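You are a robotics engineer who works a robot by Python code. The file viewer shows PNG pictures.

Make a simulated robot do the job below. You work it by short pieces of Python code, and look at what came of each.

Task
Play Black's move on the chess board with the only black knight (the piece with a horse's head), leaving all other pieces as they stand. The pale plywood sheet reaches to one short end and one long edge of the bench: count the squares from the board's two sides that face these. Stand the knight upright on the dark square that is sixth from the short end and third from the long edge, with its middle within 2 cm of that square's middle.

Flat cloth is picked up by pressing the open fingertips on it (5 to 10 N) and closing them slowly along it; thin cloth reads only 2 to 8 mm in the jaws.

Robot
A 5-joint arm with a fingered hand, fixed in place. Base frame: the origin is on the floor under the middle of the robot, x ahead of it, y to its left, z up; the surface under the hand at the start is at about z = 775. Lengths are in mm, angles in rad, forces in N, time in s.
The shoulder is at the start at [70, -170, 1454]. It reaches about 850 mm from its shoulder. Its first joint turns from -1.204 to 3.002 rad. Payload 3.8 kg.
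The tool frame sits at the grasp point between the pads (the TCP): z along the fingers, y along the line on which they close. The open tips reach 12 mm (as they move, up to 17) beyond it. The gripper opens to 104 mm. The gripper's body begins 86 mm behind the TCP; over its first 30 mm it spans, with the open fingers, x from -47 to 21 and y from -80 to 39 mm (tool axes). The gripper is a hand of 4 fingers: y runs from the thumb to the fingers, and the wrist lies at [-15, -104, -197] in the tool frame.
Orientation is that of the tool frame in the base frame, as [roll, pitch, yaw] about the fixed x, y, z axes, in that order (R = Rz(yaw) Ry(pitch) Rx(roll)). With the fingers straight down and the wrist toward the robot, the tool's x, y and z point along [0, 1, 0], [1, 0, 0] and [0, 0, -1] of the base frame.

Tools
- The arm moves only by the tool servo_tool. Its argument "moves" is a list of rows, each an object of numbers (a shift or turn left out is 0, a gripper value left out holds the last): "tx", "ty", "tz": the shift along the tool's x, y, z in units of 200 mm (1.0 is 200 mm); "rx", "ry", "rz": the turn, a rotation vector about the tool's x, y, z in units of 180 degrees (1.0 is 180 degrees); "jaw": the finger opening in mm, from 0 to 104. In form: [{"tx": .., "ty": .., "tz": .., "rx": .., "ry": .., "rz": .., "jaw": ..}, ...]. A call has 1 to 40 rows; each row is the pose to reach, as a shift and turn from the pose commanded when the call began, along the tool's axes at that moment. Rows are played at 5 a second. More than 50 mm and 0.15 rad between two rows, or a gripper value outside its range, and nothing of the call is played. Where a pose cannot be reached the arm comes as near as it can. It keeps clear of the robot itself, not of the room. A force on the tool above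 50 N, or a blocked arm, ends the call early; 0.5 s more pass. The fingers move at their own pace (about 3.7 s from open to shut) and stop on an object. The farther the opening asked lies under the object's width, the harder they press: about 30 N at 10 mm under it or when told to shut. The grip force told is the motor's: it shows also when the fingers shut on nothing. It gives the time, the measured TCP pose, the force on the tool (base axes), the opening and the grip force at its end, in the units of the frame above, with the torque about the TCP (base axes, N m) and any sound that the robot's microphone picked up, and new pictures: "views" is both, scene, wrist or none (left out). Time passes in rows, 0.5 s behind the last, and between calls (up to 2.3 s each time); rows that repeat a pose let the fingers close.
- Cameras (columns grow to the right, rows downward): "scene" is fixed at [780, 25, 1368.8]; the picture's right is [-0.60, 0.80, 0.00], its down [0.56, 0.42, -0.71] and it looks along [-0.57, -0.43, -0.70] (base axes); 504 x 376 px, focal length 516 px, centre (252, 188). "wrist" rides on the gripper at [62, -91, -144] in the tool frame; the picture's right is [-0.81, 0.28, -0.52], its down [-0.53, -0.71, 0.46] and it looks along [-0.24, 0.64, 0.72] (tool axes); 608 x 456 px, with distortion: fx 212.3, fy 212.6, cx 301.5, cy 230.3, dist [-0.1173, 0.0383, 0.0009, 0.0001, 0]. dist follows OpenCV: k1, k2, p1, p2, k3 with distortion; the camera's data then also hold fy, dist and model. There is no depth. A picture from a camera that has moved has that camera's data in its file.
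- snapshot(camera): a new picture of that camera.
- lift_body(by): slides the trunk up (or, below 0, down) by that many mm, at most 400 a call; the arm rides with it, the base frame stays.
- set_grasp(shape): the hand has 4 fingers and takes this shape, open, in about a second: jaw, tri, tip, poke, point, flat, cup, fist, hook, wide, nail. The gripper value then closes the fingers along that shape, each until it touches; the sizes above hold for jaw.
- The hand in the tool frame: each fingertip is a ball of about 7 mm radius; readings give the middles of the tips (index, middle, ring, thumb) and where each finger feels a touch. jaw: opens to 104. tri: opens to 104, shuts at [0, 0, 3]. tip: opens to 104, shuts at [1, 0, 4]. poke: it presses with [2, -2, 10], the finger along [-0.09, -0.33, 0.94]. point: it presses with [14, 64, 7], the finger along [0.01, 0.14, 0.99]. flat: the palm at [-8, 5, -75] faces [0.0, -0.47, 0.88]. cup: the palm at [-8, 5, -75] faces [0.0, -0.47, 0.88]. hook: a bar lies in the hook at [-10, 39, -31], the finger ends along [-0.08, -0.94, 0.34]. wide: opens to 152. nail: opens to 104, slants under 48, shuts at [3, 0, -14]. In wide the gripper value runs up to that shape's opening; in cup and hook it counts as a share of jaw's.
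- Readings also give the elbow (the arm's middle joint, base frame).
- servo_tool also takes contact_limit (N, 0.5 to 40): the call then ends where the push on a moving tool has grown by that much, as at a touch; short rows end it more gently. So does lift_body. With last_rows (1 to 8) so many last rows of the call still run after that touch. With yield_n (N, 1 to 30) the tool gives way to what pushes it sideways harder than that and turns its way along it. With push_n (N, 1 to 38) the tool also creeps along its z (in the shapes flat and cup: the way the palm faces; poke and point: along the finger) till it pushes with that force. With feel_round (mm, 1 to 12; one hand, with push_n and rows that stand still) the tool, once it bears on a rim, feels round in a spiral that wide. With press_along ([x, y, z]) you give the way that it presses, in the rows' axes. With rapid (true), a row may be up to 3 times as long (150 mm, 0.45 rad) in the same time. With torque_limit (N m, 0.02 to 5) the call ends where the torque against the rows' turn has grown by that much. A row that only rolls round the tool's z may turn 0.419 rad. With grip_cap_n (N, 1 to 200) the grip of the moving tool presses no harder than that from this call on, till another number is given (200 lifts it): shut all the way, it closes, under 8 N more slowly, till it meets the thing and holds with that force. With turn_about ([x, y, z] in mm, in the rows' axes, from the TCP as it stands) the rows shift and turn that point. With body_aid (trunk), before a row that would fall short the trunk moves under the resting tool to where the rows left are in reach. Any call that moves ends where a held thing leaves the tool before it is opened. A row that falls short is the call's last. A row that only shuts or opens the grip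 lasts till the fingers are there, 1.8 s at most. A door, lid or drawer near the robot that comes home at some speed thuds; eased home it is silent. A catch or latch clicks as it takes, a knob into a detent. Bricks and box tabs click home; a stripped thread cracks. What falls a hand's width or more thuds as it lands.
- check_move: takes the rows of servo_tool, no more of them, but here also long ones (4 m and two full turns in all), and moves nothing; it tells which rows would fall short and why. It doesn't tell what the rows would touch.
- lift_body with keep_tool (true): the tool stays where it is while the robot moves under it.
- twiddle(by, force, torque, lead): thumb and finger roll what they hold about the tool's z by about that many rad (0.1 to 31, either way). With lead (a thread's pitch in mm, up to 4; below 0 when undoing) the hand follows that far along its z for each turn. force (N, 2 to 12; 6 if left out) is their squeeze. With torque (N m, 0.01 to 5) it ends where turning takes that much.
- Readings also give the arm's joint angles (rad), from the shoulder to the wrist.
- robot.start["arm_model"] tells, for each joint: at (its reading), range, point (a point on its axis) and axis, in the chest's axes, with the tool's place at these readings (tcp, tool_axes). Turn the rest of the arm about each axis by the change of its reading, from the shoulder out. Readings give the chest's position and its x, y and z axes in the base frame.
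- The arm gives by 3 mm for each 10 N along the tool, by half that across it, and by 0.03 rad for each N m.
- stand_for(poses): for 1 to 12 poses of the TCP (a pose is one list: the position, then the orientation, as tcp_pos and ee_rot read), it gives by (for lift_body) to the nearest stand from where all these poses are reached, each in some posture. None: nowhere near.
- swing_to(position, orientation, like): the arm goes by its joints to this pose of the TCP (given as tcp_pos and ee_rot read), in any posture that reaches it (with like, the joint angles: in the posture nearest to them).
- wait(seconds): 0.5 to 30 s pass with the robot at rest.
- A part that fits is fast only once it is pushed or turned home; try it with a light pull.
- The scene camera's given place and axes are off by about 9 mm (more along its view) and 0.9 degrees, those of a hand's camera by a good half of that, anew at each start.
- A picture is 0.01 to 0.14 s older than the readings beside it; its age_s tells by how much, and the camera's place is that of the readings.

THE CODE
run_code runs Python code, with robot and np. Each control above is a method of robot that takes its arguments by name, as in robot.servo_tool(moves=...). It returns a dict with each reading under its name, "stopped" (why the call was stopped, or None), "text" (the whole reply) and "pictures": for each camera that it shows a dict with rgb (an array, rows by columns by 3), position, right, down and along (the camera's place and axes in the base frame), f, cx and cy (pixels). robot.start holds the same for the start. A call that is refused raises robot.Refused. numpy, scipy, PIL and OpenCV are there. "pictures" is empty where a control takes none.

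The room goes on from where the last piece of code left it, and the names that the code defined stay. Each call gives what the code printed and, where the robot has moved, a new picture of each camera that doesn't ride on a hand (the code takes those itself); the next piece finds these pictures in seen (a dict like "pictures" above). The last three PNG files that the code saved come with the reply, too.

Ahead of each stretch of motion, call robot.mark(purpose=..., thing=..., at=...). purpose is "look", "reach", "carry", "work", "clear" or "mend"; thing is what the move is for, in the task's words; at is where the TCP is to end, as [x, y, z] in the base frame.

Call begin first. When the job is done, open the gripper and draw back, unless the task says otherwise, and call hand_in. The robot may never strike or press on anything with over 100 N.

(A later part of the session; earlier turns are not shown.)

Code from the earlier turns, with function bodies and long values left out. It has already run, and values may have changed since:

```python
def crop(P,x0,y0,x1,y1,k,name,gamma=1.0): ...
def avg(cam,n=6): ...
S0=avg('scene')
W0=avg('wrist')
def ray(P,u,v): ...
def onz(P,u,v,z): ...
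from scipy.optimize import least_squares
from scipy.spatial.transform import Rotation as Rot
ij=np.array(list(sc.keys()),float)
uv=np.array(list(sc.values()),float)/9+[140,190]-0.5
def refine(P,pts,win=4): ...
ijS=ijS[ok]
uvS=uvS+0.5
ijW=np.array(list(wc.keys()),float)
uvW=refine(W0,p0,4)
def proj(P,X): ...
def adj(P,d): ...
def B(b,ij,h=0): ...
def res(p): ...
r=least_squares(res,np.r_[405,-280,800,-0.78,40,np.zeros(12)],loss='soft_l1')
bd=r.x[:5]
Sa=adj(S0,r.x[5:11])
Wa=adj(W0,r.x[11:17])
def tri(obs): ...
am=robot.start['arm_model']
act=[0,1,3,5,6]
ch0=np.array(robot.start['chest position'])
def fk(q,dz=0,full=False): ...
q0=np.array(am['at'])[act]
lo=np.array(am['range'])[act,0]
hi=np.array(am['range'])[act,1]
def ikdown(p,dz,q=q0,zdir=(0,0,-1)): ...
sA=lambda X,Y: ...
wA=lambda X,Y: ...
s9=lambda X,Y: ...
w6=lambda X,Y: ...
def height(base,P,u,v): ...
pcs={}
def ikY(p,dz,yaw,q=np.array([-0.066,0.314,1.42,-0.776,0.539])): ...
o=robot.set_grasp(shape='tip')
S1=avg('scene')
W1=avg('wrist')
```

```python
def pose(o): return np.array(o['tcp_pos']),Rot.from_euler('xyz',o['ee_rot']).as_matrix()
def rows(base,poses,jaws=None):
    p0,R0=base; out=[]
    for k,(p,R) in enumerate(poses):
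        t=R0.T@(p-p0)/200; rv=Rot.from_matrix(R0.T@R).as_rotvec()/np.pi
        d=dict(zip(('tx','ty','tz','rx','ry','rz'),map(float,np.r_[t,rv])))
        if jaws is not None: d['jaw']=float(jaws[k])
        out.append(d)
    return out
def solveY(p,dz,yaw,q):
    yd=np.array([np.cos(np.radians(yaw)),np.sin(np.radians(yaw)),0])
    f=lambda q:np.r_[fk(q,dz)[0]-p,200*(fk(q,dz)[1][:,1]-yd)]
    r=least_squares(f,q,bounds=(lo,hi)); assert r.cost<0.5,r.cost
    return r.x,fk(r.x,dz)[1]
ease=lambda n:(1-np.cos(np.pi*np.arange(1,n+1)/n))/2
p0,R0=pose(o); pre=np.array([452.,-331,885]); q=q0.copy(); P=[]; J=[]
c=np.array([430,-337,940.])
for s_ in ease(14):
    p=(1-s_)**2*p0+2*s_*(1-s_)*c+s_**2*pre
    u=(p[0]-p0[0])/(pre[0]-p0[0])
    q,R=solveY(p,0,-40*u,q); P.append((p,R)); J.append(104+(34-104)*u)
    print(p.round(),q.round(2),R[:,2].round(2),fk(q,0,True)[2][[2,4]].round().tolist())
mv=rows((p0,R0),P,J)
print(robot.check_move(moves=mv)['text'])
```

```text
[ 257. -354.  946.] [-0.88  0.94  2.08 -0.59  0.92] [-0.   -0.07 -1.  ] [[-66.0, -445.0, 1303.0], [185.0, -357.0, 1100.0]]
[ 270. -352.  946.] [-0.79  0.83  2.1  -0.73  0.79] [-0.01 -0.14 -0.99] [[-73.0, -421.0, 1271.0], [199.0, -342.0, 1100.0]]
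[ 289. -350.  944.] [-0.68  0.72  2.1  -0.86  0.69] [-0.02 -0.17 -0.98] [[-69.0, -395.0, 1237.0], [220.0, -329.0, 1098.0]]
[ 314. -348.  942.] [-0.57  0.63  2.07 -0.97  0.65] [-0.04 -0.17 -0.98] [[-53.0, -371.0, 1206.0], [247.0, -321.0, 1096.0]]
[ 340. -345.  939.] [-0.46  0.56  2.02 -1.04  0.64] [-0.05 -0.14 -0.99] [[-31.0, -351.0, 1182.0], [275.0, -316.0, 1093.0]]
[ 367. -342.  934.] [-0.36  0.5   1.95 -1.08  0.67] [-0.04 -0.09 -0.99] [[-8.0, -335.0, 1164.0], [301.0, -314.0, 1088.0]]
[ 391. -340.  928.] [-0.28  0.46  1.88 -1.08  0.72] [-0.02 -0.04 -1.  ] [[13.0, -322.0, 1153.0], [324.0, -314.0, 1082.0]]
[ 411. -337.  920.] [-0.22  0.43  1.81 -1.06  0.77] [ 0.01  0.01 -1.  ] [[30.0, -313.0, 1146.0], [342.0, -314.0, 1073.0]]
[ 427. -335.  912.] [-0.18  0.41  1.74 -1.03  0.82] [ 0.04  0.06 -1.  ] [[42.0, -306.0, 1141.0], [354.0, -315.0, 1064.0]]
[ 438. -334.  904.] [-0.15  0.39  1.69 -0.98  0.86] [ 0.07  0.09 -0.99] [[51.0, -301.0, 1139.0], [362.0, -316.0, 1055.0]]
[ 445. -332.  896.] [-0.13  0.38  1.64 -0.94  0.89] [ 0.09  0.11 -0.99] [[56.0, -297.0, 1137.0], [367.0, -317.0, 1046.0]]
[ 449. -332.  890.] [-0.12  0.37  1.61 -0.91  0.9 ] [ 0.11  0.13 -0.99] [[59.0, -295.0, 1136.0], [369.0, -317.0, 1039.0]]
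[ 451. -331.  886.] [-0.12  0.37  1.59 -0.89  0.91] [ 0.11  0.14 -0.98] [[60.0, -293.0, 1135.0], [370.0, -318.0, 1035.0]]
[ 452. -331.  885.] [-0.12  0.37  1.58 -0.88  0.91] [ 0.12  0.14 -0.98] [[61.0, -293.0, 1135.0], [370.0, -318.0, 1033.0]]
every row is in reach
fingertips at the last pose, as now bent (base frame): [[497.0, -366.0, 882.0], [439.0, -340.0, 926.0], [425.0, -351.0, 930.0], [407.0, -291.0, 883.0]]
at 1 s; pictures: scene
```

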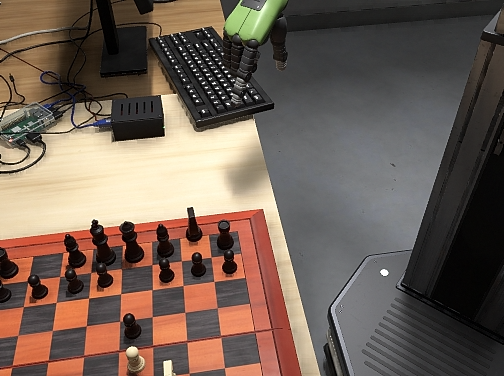

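```python
robot.mark(purpose='reach',thing='black knight',at=pre.tolist())
o=robot.servo_tool(moves=mv); print(o['text']); cmd=P[-1]
print(Rot.from_matrix(cmd[1]).as_euler('xyz'))
S2=avg('scene'); W2=avg('wrist')
crop(S2,130,140,270,290,8,'a.png',0.6)
crop(W2,150,100,450,400,4,'b.png',0.6)
```

```text
t: 4.2
tcp_pos: [450.5, -329.8, 884.1]
ee_rot: [3.139, -0.181, 0.879]
wrist_force: [0.2, -0.5, -0.2]
torque: [-0.01, 0.01, 0.01]
width: 35.5
gripper_force: 0.1
shape: tip
fingertips: [[0.4, 24.3, 3.8], [-8.9, -3.4, -46.3], [-25.4, -7.0, -55.1], [-0.8, -23.3, 2.9]]
joint angles: [-0.124, 0.37, 0.0, 1.581, 0.0, -0.874, 0.911]
elbow: [60.4, -291.4, 1135.4]
joints allow a turn about the tool's z of: [0.0, 0.0]
trunk travel left (down, up): [-906.0, 34.0]
chest position: [-1.1, -1.0, 1452.8]
chest axes: [[1.0, 0.0, -0.0001], [0.0, 1.0, 0.0002], [0.0001, -0.0002, 1.0]]
[ 3.14159265 -0.18207207  0.87266463]
at 4 s; pictures: scene, a.png, b.png
```

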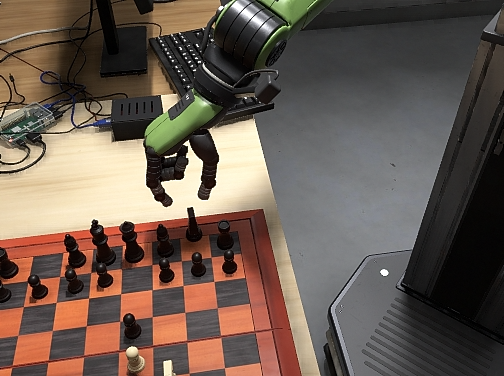

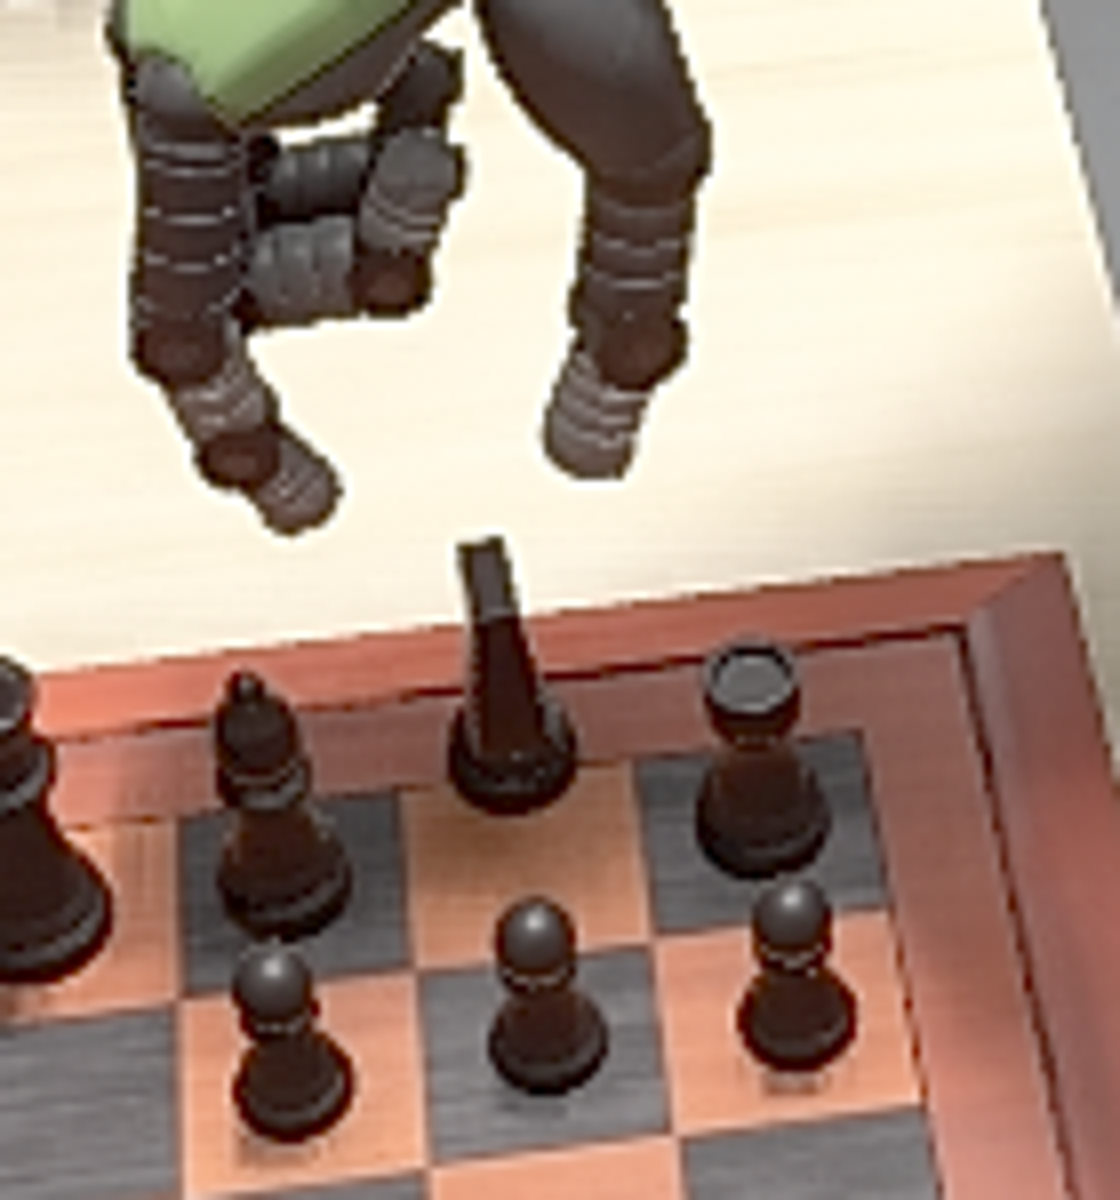

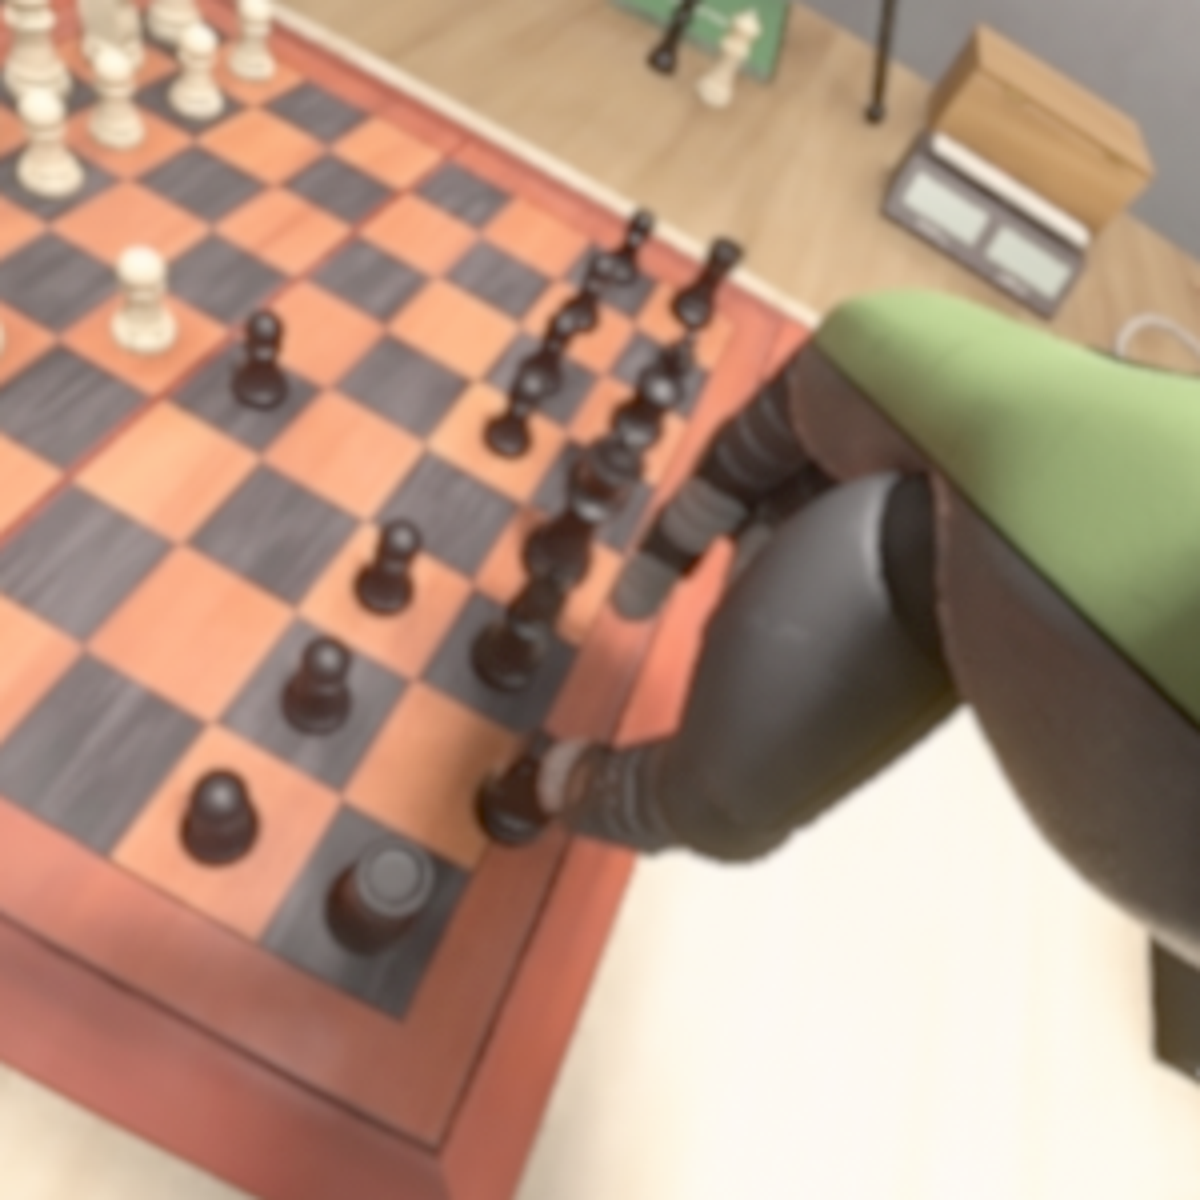

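```python
wc2={(1,1):(343,800),(2,1):(415,680),(3,1):(474,584),(1,2):(214,724),(2,2):(297,613),(3,2):(367,519),(4,2):(426,444),(1,3):(84,648),(2,3):(178,544),(3,3):(260,458),(4,3):(329,387),(5,3):(387,328),(6,3):(437,278),(2,4):(68,479),(5,2):(478,380),(3,5):(58,338),(6,4):(357,232),(6,5):(277,187),(5,5):(213,230),(4,6):(47,228)}
ij2=np.array(list(wc2.keys()),float); p_=np.array(list(wc2.values()),float)/4+[150,100]-0.5
uv2=refine(W2,p_,5); print(np.round(uv2-p_,1).T)
T0=pose(robot.start); T2=pose(o)
ft2=np.array(o['fingertips'])[[0,3]]@T2[1].T+T2[0]
ft1=np.array([[0.4,57.7,2.0],[0.2,-58.8,1.6]])@T0[1].T+T0[0]
fS=np.r_[np.array([[298,490],[588,437]])/8+[130,140],np.array([[415,920],[822,590]])/9+[190,0]]
fW2=np.array([[638,592],[573,777]])/4+[150,100]-.5; fW1=np.array([[636,445],[561,686]])/2-.5
def adjW(P,T,c): return adj(P,np.r_[T[1]@c[:3],T[1]@c[3:]])
def parts(p):
    b=p[:5]; a=p[5:11]; c=p[11:17]; s=adj(S0,a); w0=adjW(W0,T0,c); w2=adjW(W2,T2,c)
    return [(proj(s,B(b,ijS))-uvS)/0.3,(proj(s,B(b,ij))-uv-.5)/0.4,(proj(w0,B(b,ijW))-uvW)/0.5,(proj(w2,B(b,ij2))-uv2)/0.4,(proj(s,np.r_[ft2,ft1])-fS)/0.7,(proj(w2,ft2)-fW2)/1.,(proj(w0,ft1)-fW1)/1.,a[:3]/6,a[3:]/0.009,c[:3]/3,c[3:]/0.005]
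r=least_squares(lambda p:np.concatenate([x.ravel() for x in parts(p)]),np.r_[bd,np.zeros(12)],loss='soft_l1',x_scale='jac')
np.set_printoptions(suppress=True,linewidth=160)
print(r.x.round(4),r.cost); print(np.sqrt(np.diag(np.linalg.inv(r.jac.T@r.jac))).round(3))
for x in parts(r.x)[3:7]: print(x.round(1).T)
bd=r.x[:5]; Sa=adj(S0,r.x[5:11]); cW=r.x[11:17]; Wa=adjW(W0,T0,cW); W2a=adjW(W2,T2,cW)
w4=lambda X,Y:(W2a,150+X/4-.5,100+Y/4-.5)
print('target',B(bd,[2.5,2.5]))
print('ridge',tri([sA(372,415),wA(632,340)])); print('snout',tri([sA(332,210),wA(728,555)]))
print('rooktop',tri([s9(756,312),w4(394,878)]))
print('base',onz(*w4(516,805),bd[2]+3),onz(*s9(487,403),bd[2]+3))
for n,b,t in [('knight',(487,403),(467,241)),('rook',(768,472),(756,312)),('bishop',(229,541),(184,310)),('pf',(239,771),(216,655)),('pg',(527,720),(512,605)),('ph',(807,692),(801,580))]:
    X=onz(*s9(*b),bd[2]+3); pcs[n]=X; print(n,X.round(1),height(X,*s9(*t)))
crop(W2,0,0,608,456,2,'b.png',0.8)
crop(W2,100,70,230,210,8,'c.png',1.2)
```

```text
[[-0.3  0.1 -0.1 -0.8 -0.2  1.6 -0.2  0.   0.8  0.3 -0.5 -0.3 -0.2  0.
  -0.4  0.3 -0.5 -0.5 -0.1  0.5]
 [-0.5 -0.1  0.3 -0.1 -0.3  0.2  0.3  0.1 -0.   0.   0.4  0.3 -0.1 -0.5
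   0.2  0.2 -0.4 -0.2 -0.5 -0.3]]
[ 404.4623 -283.025   801.5649   -0.776    40.4867   -5.5452    3.3727   -2.4326   -0.0088   -0.0059    0.001     0.5492   -3.6534   -3.2585    0.0037
    0.0019    0.0002] 45.061034259448334
[0.7   0.639 1.295 0.003 0.22  2.737 3.227 3.171 0.004 0.003 0.003 0.987 0.831 1.282 0.002 0.003 0.003]
[[-0.1 -1.   0.3  0.7 -0.2 -4.1  1.   0.3 -0.6 -0.1  1.5  1.1  1.1 -0.4  0.8 -1.7  0.3 -0.2 -0.3  0.1]
 [-0.4  0.3 -1.6 -0.3  0.5  0.6 -0.6 -0.4  0.5  0.7 -0.3 -0.5  0.1  0.4 -0.3  0.2  0.2 -0.8 -0.2 -0.7]]
[[ 0.  -0.7 -0.7  1.8]
 [ 0.9 -0.1 -1.5 -0.9]]
[[-0.2  2.7]
 [ 1.3  1.1]]
[[-0.2 -0.3]
 [ 0.7 -4.8]]
target [[ 547.5980315  -281.68023198  801.56491815]]
ridge (array([ 449.92067737, -323.22480928,  847.4700571 ]), [array([0.1, 0. ]), array([0., 0.])])
snout (array([ 437.19171889, -338.23100132,  845.60683345]), [array([-0., -0.]), array([-0.,  0.])])
rooktop (array([ 431.35808776, -282.45679776,  841.88824923]), [array([0.2, 0. ]), array([ 0.2, -0.2])])
base [ 446.13963615 -328.13610723  804.56491815] [ 446.97657427 -327.0296333   804.56491815]
knight [ 447.  -327.   804.6] (np.float64(41.0), np.float64(0.2))
rook [ 431.6 -282.5  804.6] (np.float64(40.5), np.float64(0.1))
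bishop [ 491.3 -340.7  804.6] (np.float64(56.5), np.float64(0.2))
pf [ 521.8 -309.6  804.6] (np.float64(31.0), np.float64(0.2))
pg [ 489.6 -281.5  804.6] (np.float64(30.5), np.float64(0.1))
ph [ 461.  -251.3  804.6] (np.float64(29.75), np.float64(0.2))
at 4 s; pictures: b.png, c.png
```

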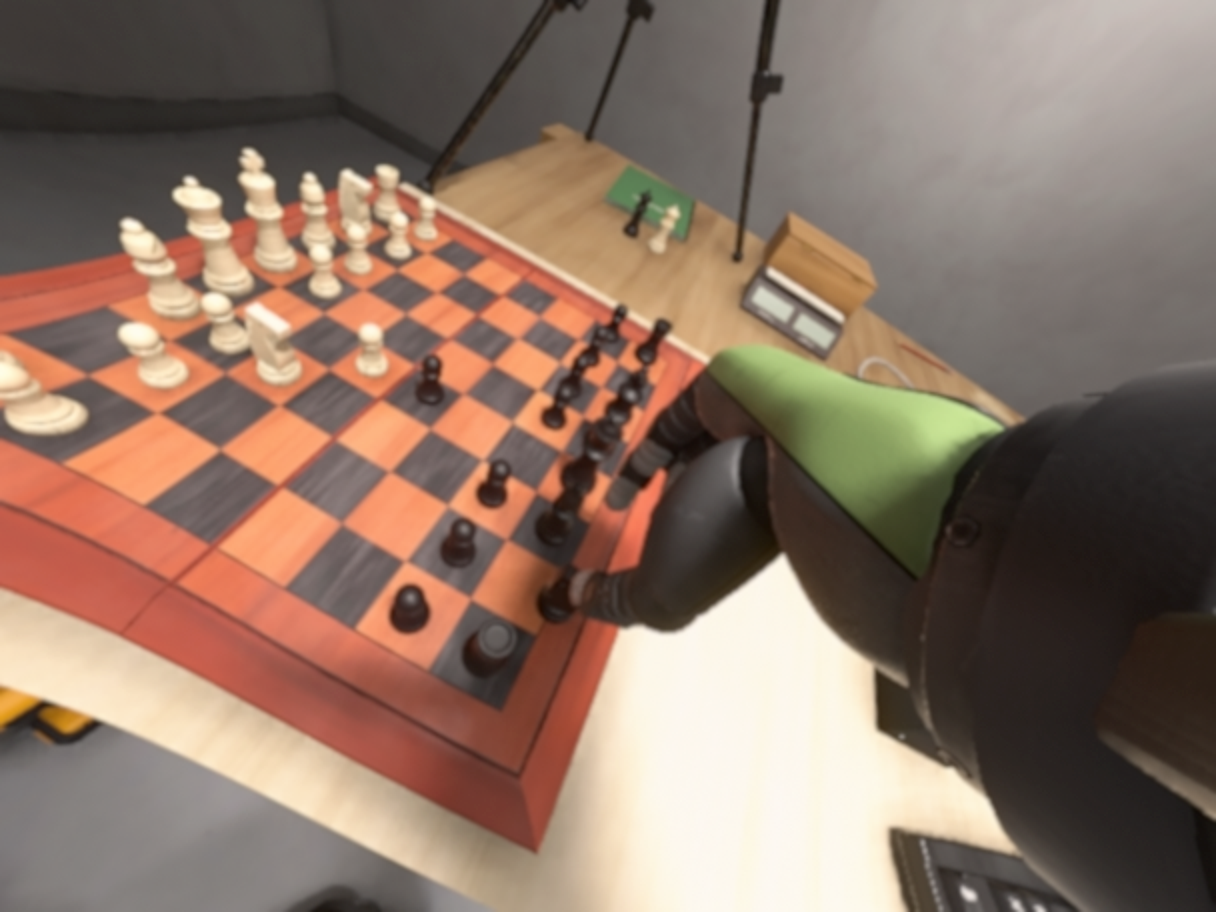

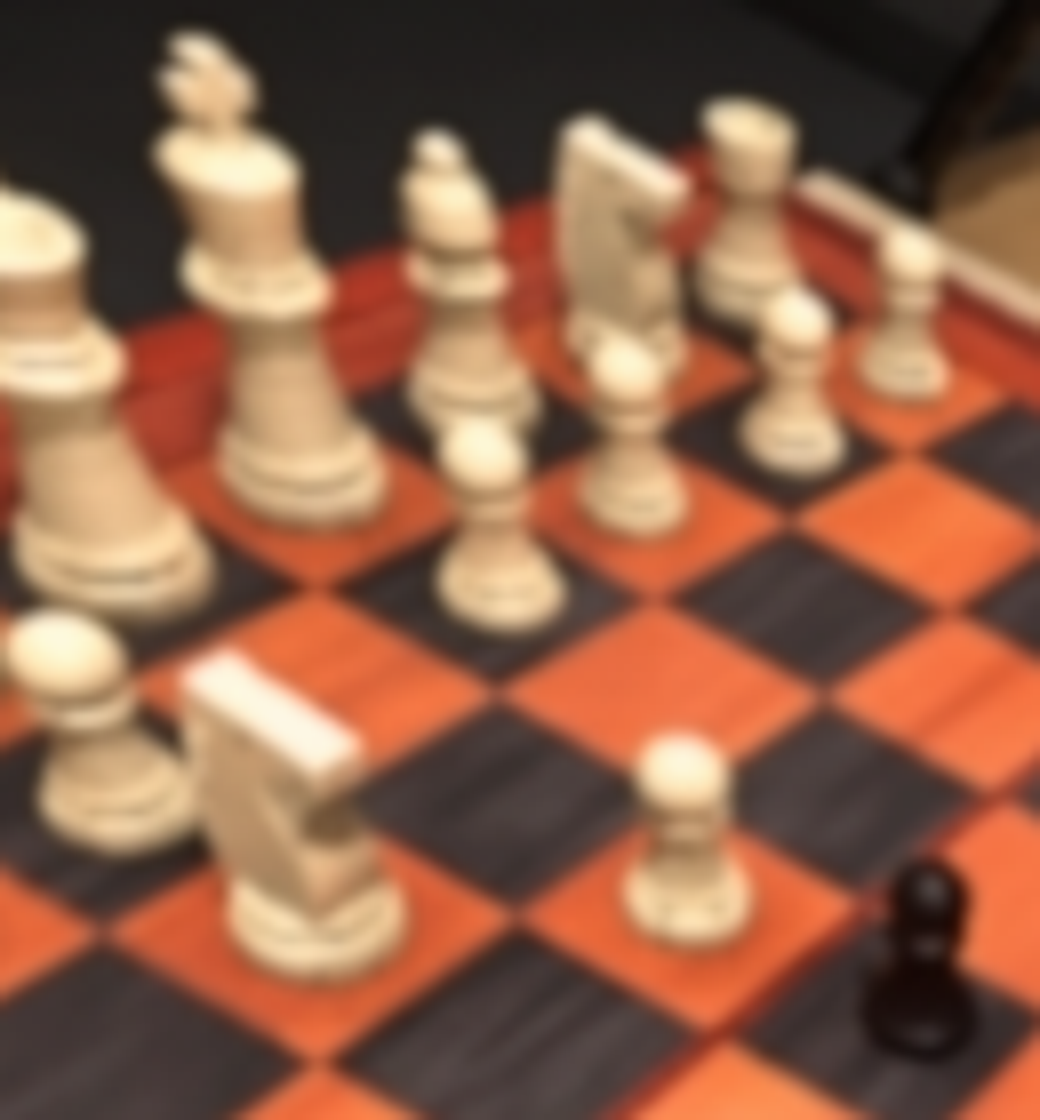

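```python
w8=lambda X,Y:(W2a,100+X/8-.5,70+Y/8-.5)
wb=onz(*w8(318,925),bd[2]+3); a_=onz(*w8(207,665),bd[2]+46); b_=onz(*w8(340,757),bd[2]+43); print(wb,a_,b_)
t=(a_-b_); t[2]=0; t/=np.linalg.norm(t); n=np.array([t[1],-t[0],0]); print(t,(a_-wb)@n)
for nm,(X,Y) in dict(tb=(186,680),st=(318,775),sb=(318,800),throat=(285,815),chest=(305,880),bf=(318,915),bb=(238,870),back=(192,760)).items():
    Pw,u,v=w8(X,Y); d=ray(Pw,u,v); k=((wb-5*n-Pw['position'])@n)/(d@n); Q=Pw['position']+k*d
    print(nm,round((Q-wb)@t,1),round(Q[2]-bd[2],1))
K=np.array([446.8,-327.3,bd[2]]); tK=np.array([0.643,0.766,0]); nK=np.array([0.766,-0.643,0])
qn=np.array(o['joint angles'])[act]; print(fk(qn)[0],o['tcp_pos'],cmd[0])
pinch=K+tK*0.5+[0,0,34]
qg,Rg=solveY(pinch+[0,0,4],0,-40,qn); g=pinch-Rg@np.array([0,0.3,3.6]); print(g,Rg[:,2])
```

```text
[ 629.92041658 -195.99116113  804.56491815] [ 638.81622365 -190.46670237  847.56491815] [ 623.3698316  -206.16462842  844.56491815]
[0.70137303 0.71279441 0.        ] 2.4661751958576814
tb 4.0 51.2
st -16.8 47.5
sb -15.4 42.1
throat -7.6 34.4
chest -7.6 21.6
bf -8.1 14.6
bb 7.0 14.0
back 8.6 34.4
[ 450.45766343 -331.26013163  884.29942086] [450.5, -329.8, 884.1] [ 452. -331.  885.]
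[ 446.3521288  -327.36718375  839.06568993] [ 0.14987719  0.17861668 -0.97243661]
at 4 s; pictures: none, as the robot has not moved
```

```python
base=(np.array(o['tcp_pos']),cmd[1]); P=[]; J=[]; q=qn.copy()
for s_ in ease(8):
    u=min(1,s_*2.0); p=np.r_[base[0][:2]+(g-base[0])[:2]*u, base[0][2]+(g-base[0])[2]*s_]
    q,R=solveY(p,0,-40,q); P.append((p,R)); J.append(26)
mv=rows(base,P,J); c=robot.check_move(moves=mv)['text']; print(c)
assert 'every row is in reach' in c
robot.mark(purpose='reach',thing='black knight',at=g.tolist())
o=robot.servo_tool(moves=mv,contact_limit=4); print(o['stopped'],o['text']); cmd=P[-1]
S3=avg('scene'); W3=avg('wrist')
crop(S3,150,170,250,270,11,'a.png',0.55)
crop(W3,230,200,380,350,7,'b.png',0.55)
```

```text
every row is in reach
fingertips at the last pose, as now bent (base frame): [[467.0, -342.0, 836.0], [432.0, -340.0, 884.0], [419.0, -351.0, 888.0], [430.0, -311.0, 837.0]]
None t: 6.6
tcp_pos: [447.3, -327.7, 839.2]
ee_rot: [3.138, -0.233, 0.879]
wrist_force: [-0.1, 0.4, -0.3]
torque: [0.02, 0.01, 0.01]
width: 24.3
gripper_force: 0.1
shape: tip
fingertips: [[-0.9, 20.2, 4.1], [-8.9, -3.4, -46.3], [-25.4, -7.0, -55.1], [0.0, -20.8, 2.5]]
joint angles: [-0.11, 0.333, 0.0, 1.396, 0.0, -0.67, 0.915]
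elbow: [63.5, -281.1, 1131.6]
joints allow a turn about the tool's z of: [0.0, 0.0]
trunk travel left (down, up): [-906.0, 34.0]
chest position: [-1.2, -1.0, 1452.8]
chest axes: [[1.0, 0.0, 0.0], [0.0, 1.0, 0.0002], [0.0, -0.0002, 1.0]]
at 7 s; pictures: scene, a.png, b.png
```

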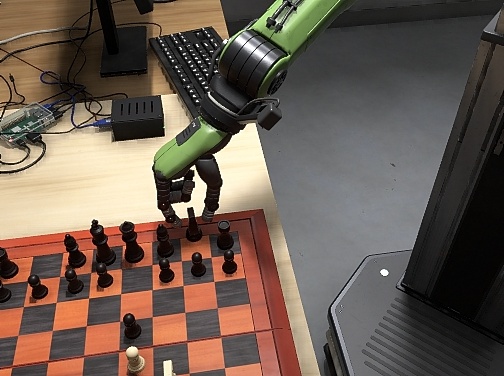

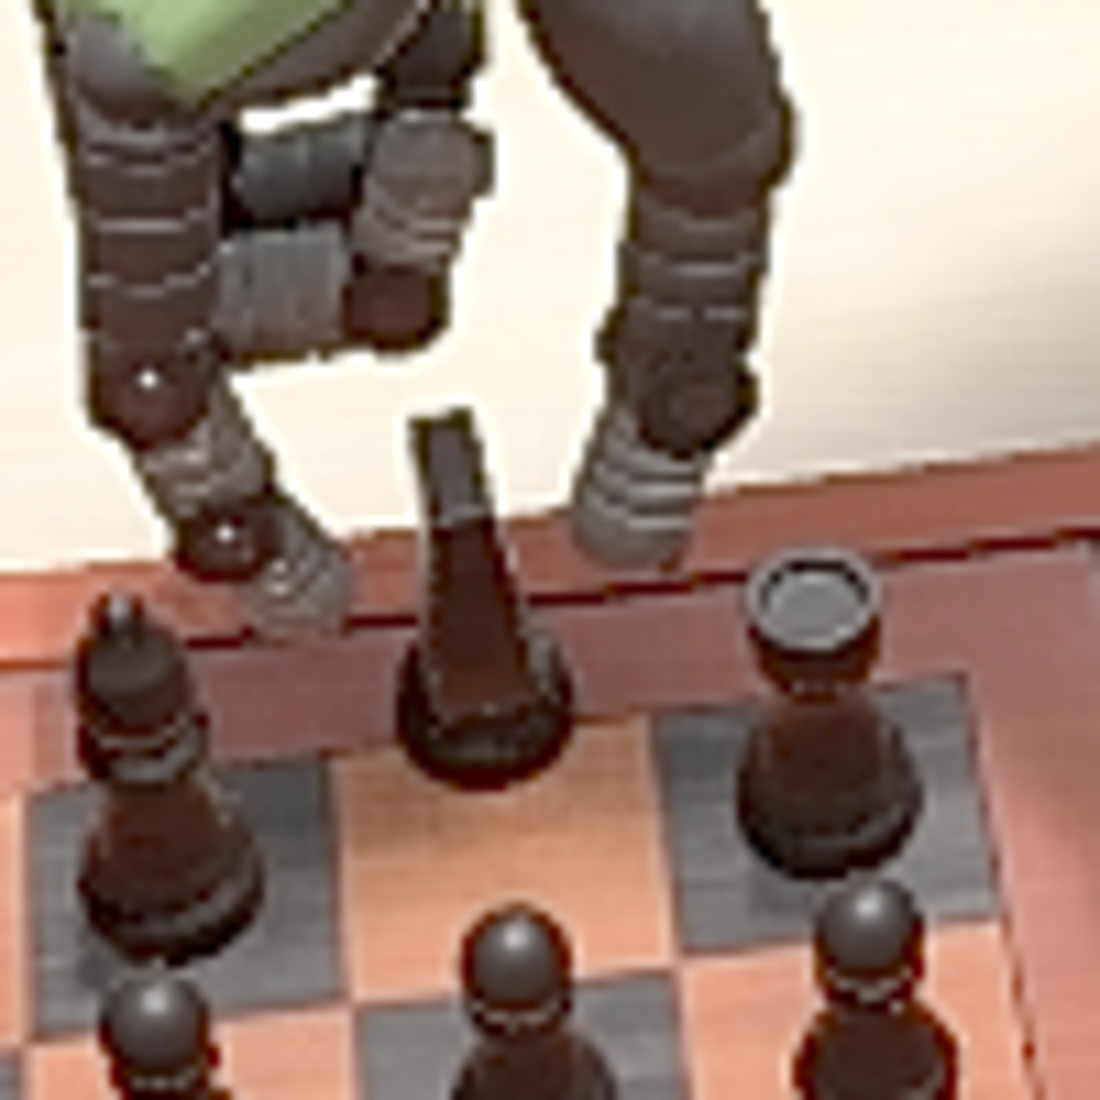

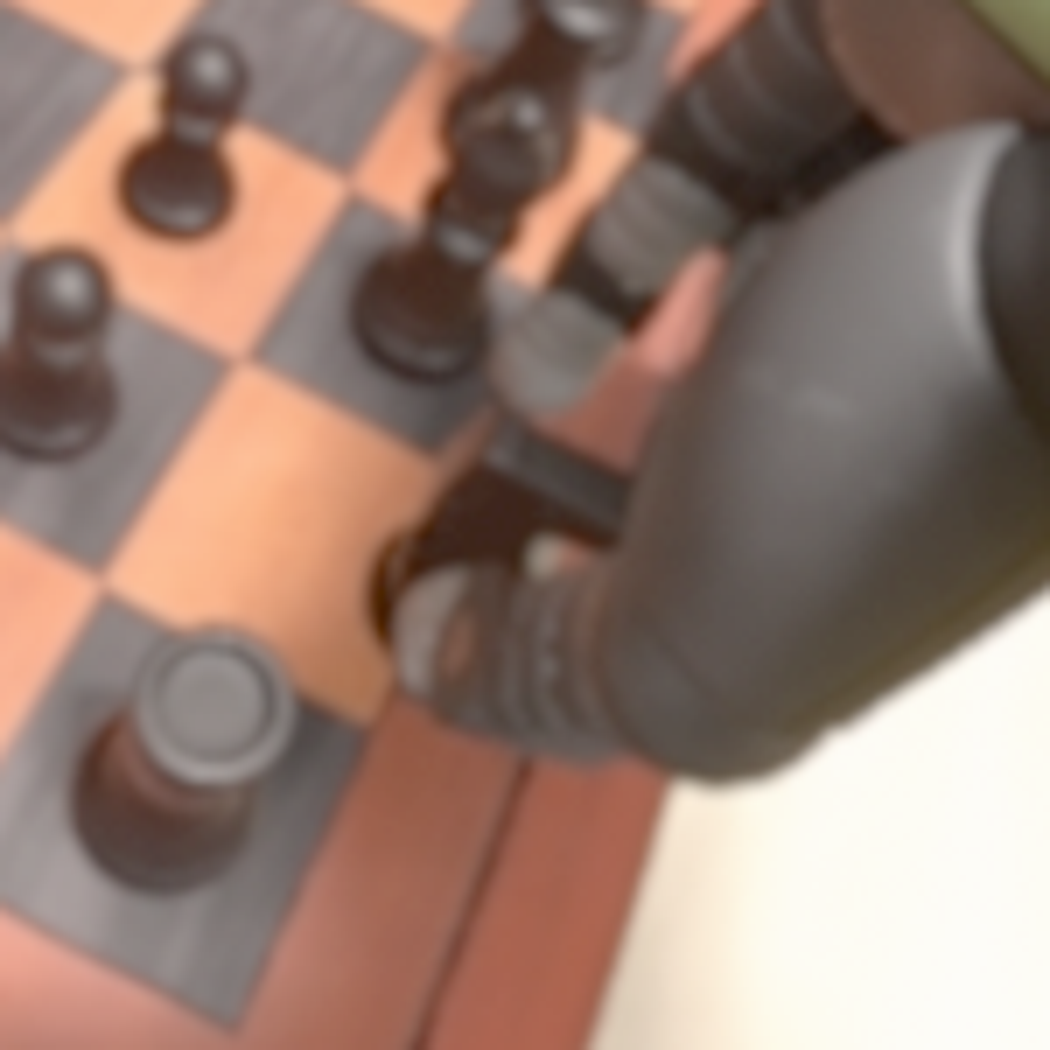

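```python
robot.mark(purpose='reach',thing='black knight',at=g.tolist())
o=robot.servo_tool(moves=[{'jaw':0}],grip_cap_n=7); print(o['stopped'],o['text'])
S4=avg('scene'); W4=avg('wrist')
crop(S4,150,170,250,270,11,'a.png',0.55)
crop(W4,230,200,380,350,7,'b.png',0.55)
```

```text
None t: 8.1
tcp_pos: [447.4, -327.9, 839.4]
ee_rot: [3.138, -0.233, 0.879]
wrist_force: [1.4, -0.1, -0.2]
mean force: [-0.14, -0.11, 0.12]
torque: [0.0, 0.02, 0.01]
width: 6.8
gripper_force: 6.7
shape: tip
fingertips: [[1.1, 8.4, 4.1], [-8.0, -3.8, -53.1], [-25.1, -8.0, -61.3], [0.4, -12.9, 2.9]]
touch: [[1.3, 5.0, 4.0], -, -, [0.2, -7.4, 3.4]]
joint angles: [-0.11, 0.333, 0.0, 1.396, 0.0, -0.67, 0.915]
elbow: [62.5, -281.6, 1131.9]
joints allow a turn about the tool's z of: [0.0, 0.0]
trunk travel left (down, up): [-906.0, 34.0]
chest position: [-1.2, -1.0, 1452.8]
chest axes: [[1.0, 0.0, 0.0], [0.0, 1.0, 0.0002], [0.0, -0.0002, 1.0]]
at 8 s; pictures: scene, a.png, b.png
```

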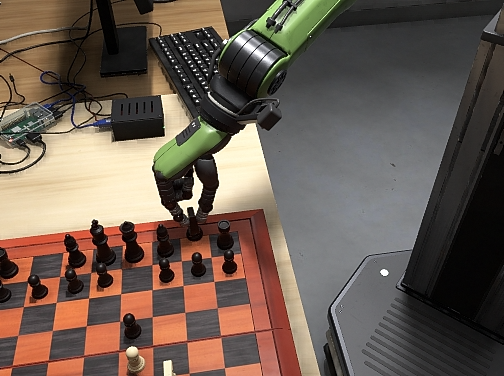

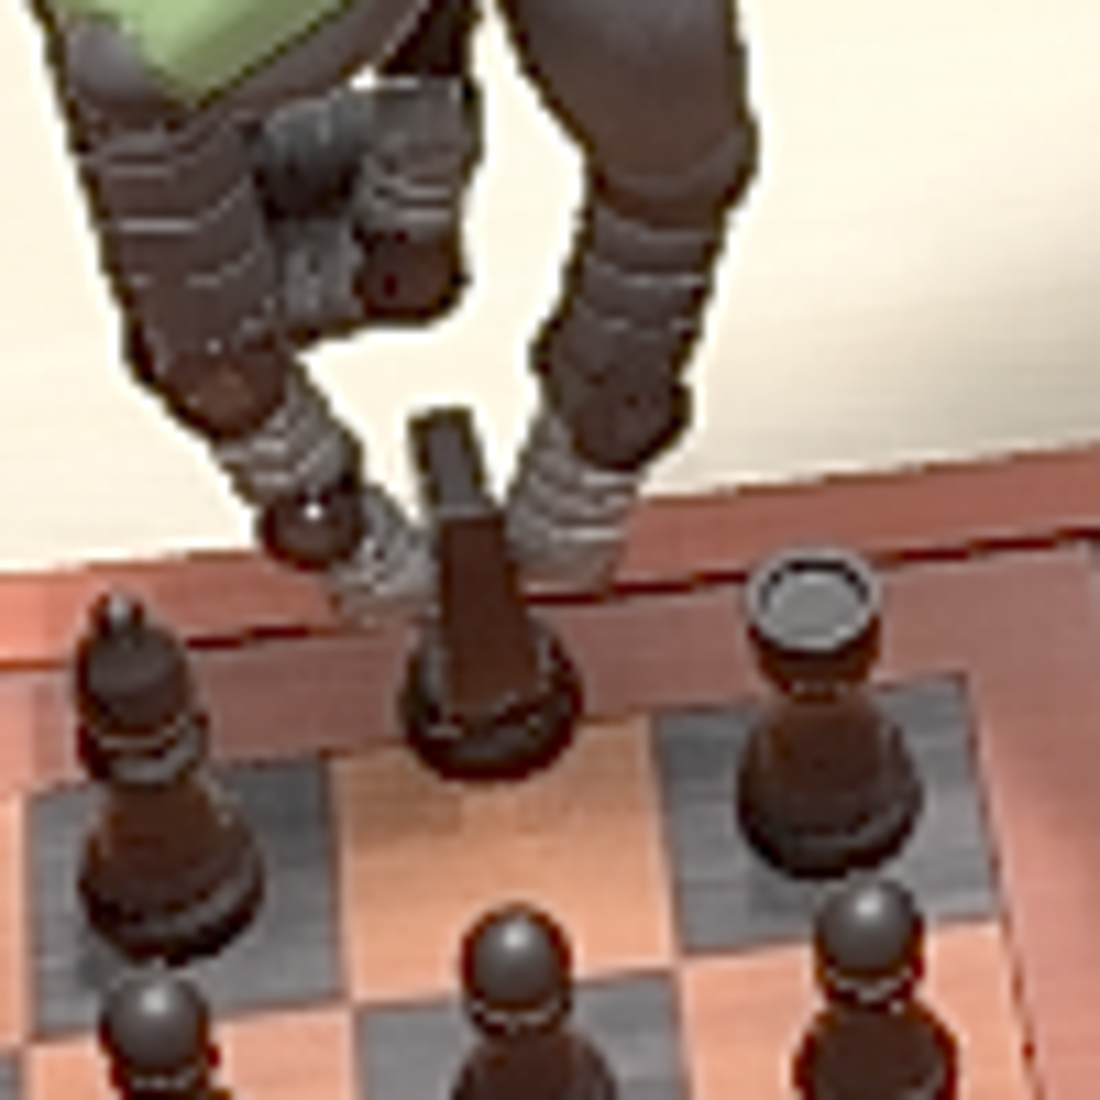

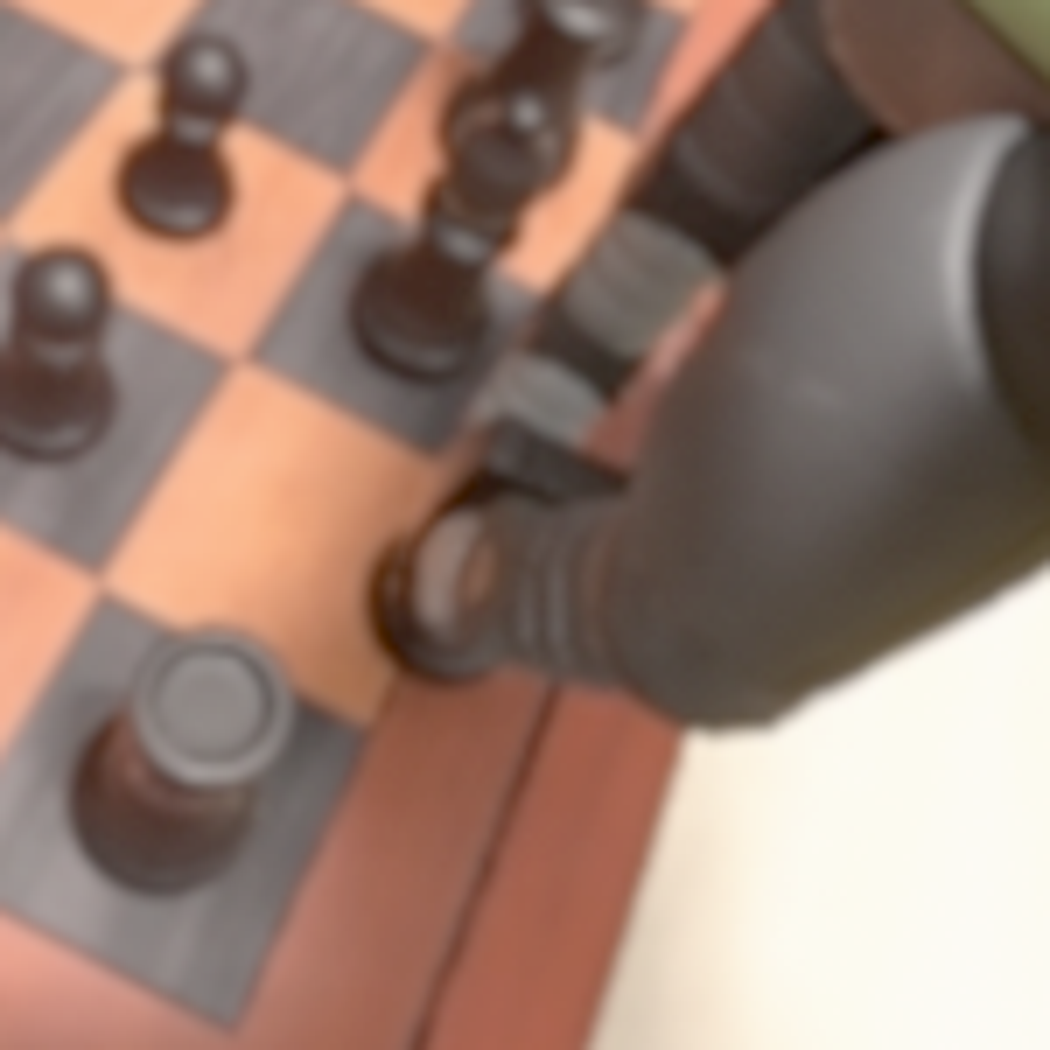

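```python
Tg=pose(o); up_t=cmd[1].T@np.array([0,0,1.]); kb_t=cmd[1].T@(K+[-0.5,0.3,0]-Tg[0]); TGT=B(bd,[2.5,2.5])[0]
def solveK(pk,q,kb=None,up=None):
    kb=kb_t if kb is None else kb; up=up_t if up is None else up
    def f(q):
        p,R=fk(q); return np.r_[p+R@kb-pk,200*(R@up-[0,0,1])]
    r=least_squares(f,q,bounds=(lo,hi)); assert r.cost<0.5
    return r.x,fk(r.x)
K0=K+[-0.5,0.3,0]
# rounded arch: straight up, across, straight down
L=np.linalg.norm((TGT-K0)[:2]); e=(TGT-K0)/L; rr=25; Hh=72
pts=[(0,h) for h in np.linspace(0,Hh-rr,30)]+[(rr-rr*np.cos(a),Hh-rr+rr*np.sin(a)) for a in np.linspace(.05,np.pi/2,30)]+[(L-rr+rr*np.sin(a),Hh-rr+rr*np.cos(a)) for a in np.linspace(0,np.pi/2,30)]+[(L,10)]
pts=np.array(pts); sl=np.r_[0,np.cumsum(np.hypot(*np.diff(pts,axis=0).T))]
q=np.array(o['joint angles'])[act]; P=[]
for s_ in ease(20):
    a,h=np.interp(s_*sl[-1],sl,pts[:,0]),np.interp(s_*sl[-1],sl,pts[:,1])
    q,T=solveK(K0+a*e+[0,0,h],q); P.append(T)
print(P[-1][0],np.degrees(np.arctan2(P[-1][1][1,1],P[-1][1][0,1])))
mv=rows((Tg[0],cmd[1]),P); c=robot.check_move(moves=mv)['text']; print(c)
assert 'every row is in reach' in c
robot.mark(purpose='carry',thing='black knight',at=(P[-1][0]-[0,0,10]).tolist())
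o=robot.servo_tool(moves=mv); print(o['stopped'],o['text']); cmd=P[-1]
S5=avg('scene'); W5=avg('wrist')
crop(S5,110,200,250,340,8,'a.png',0.55)
crop(W5,220,200,380,360,7,'b.png',0.55)
```

```text
[ 548.77775349 -282.47285802  849.40000151] -34.60677061289968
every row is in reach
fingertips at the last pose, as now bent (base frame): [[558.0, -285.0, 846.0], [535.0, -297.0, 900.0], [522.0, -309.0, 904.0], [539.0, -274.0, 847.0]]
None t: 12.5
tcp_pos: [548.9, -281.4, 849.9]
ee_rot: [-3.14, -0.233, 0.97]
wrist_force: [-0.2, 0.9, 0.3]
torque: [0.03, -0.02, 0.01]
width: 5.2
gripper_force: 6.6
shape: tip
fingertips: [[1.2, 9.6, 5.2], [-7.7, -2.4, -58.6], [-25.1, -4.0, -66.1], [1.9, -12.8, 2.4]]
touch: [[1.0, 5.0, 4.3], -, -, [0.7, -6.7, 2.8]]
joint angles: [0.188, 0.211, 0.0, 1.138, 0.0, -0.675, 0.71]
elbow: [160.6, -241.0, 1134.9]
joints allow a turn about the tool's z of: [0.0, 0.0]
trunk travel left (down, up): [-906.0, 34.0]
chest position: [-1.1, -1.0, 1452.8]
chest axes: [[1.0, 0.0, -0.0001], [0.0, 1.0, 0.0002], [0.0001, -0.0002, 1.0]]
at 13 s; pictures: scene, a.png, b.png
```

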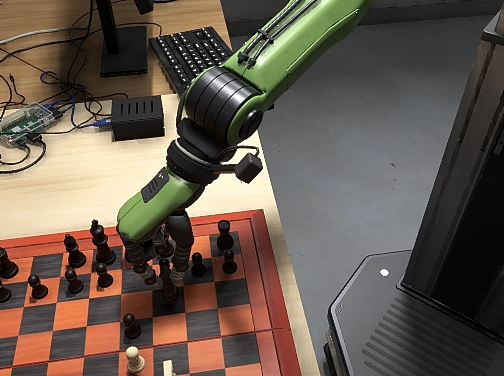

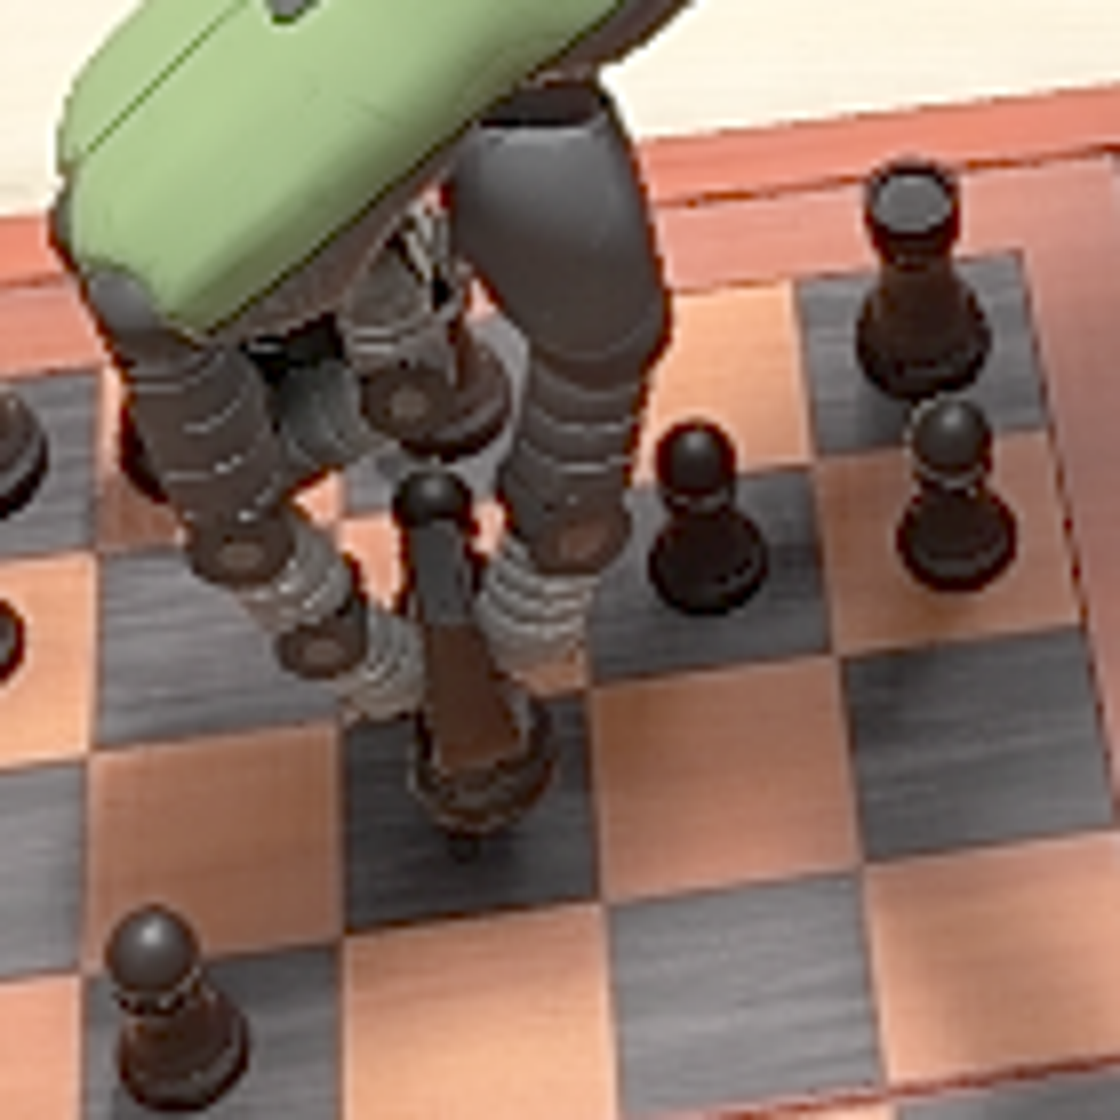

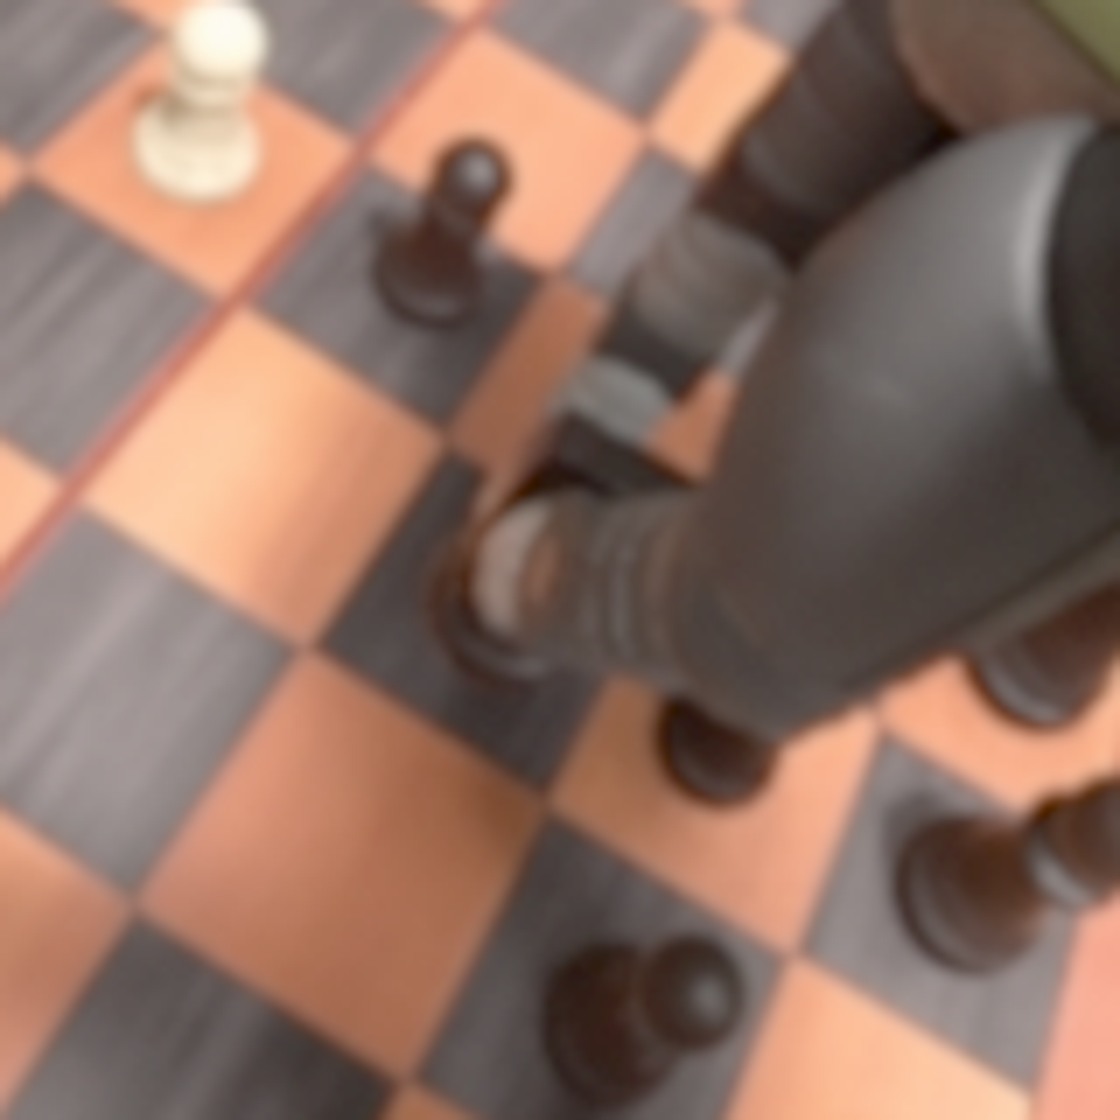

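```python
T5=pose(o); W5a=adjW(W5,T5,cW)
s8=lambda X,Y:(Sa,110+X/8,200+Y/8); w7=lambda X,Y:(W5a,220+X/7-.5,200+Y/7-.5)
bb=tri([s8(484,762),w7(508,607)]); rd=tri([s8(448,625),w7(570,440)]); print(bb,rd,TGT)
mvp=lambda X:T5[0]+T5[1]@Tg[1].T@(np.array(X)-Tg[0])
for X in (K+[0,0,3],[449.9,-323.2,847.5],[437.2,-338.2,845.6]):
    Y=mvp(X); print(Y.round(1),((proj(Sa,Y)-[110,200])*8).round(),((proj(W5a,Y)+.5-[220,200])*7).round())
d=(rd[0]-bb[0])-(mvp([449.9,-323.2,847.5])-mvp(K+[0,0,3])); print(d, d@T5[1][:,1], np.degrees(d[:2]/43))
```

```text
(array([ 545.18161135, -279.1355119 ,  814.58323988]), [array([-0.2, -0.1]), array([-0.2,  0.1])]) (array([ 549.55190648, -274.70453505,  859.76653251]), [array([-0.1, -0.1]), array([-0.2,  0.1])]) [ 547.5980315  -281.68023198  801.56491815]
[ 548.1 -280.8  815.1] [[462. 767.]] [[512. 585.]]
[ 551.  -276.5  858. ] [[433. 632.]] [[574. 434.]]
[ 539.7 -292.6  856.1] [[409. 538.]] [[717. 508.]]
[1.48217676 0.18533025 2.24759058] 1.1147393458248436 [1.97494123 0.24694515]
at 13 s; pictures: none, as the robot has not moved
```

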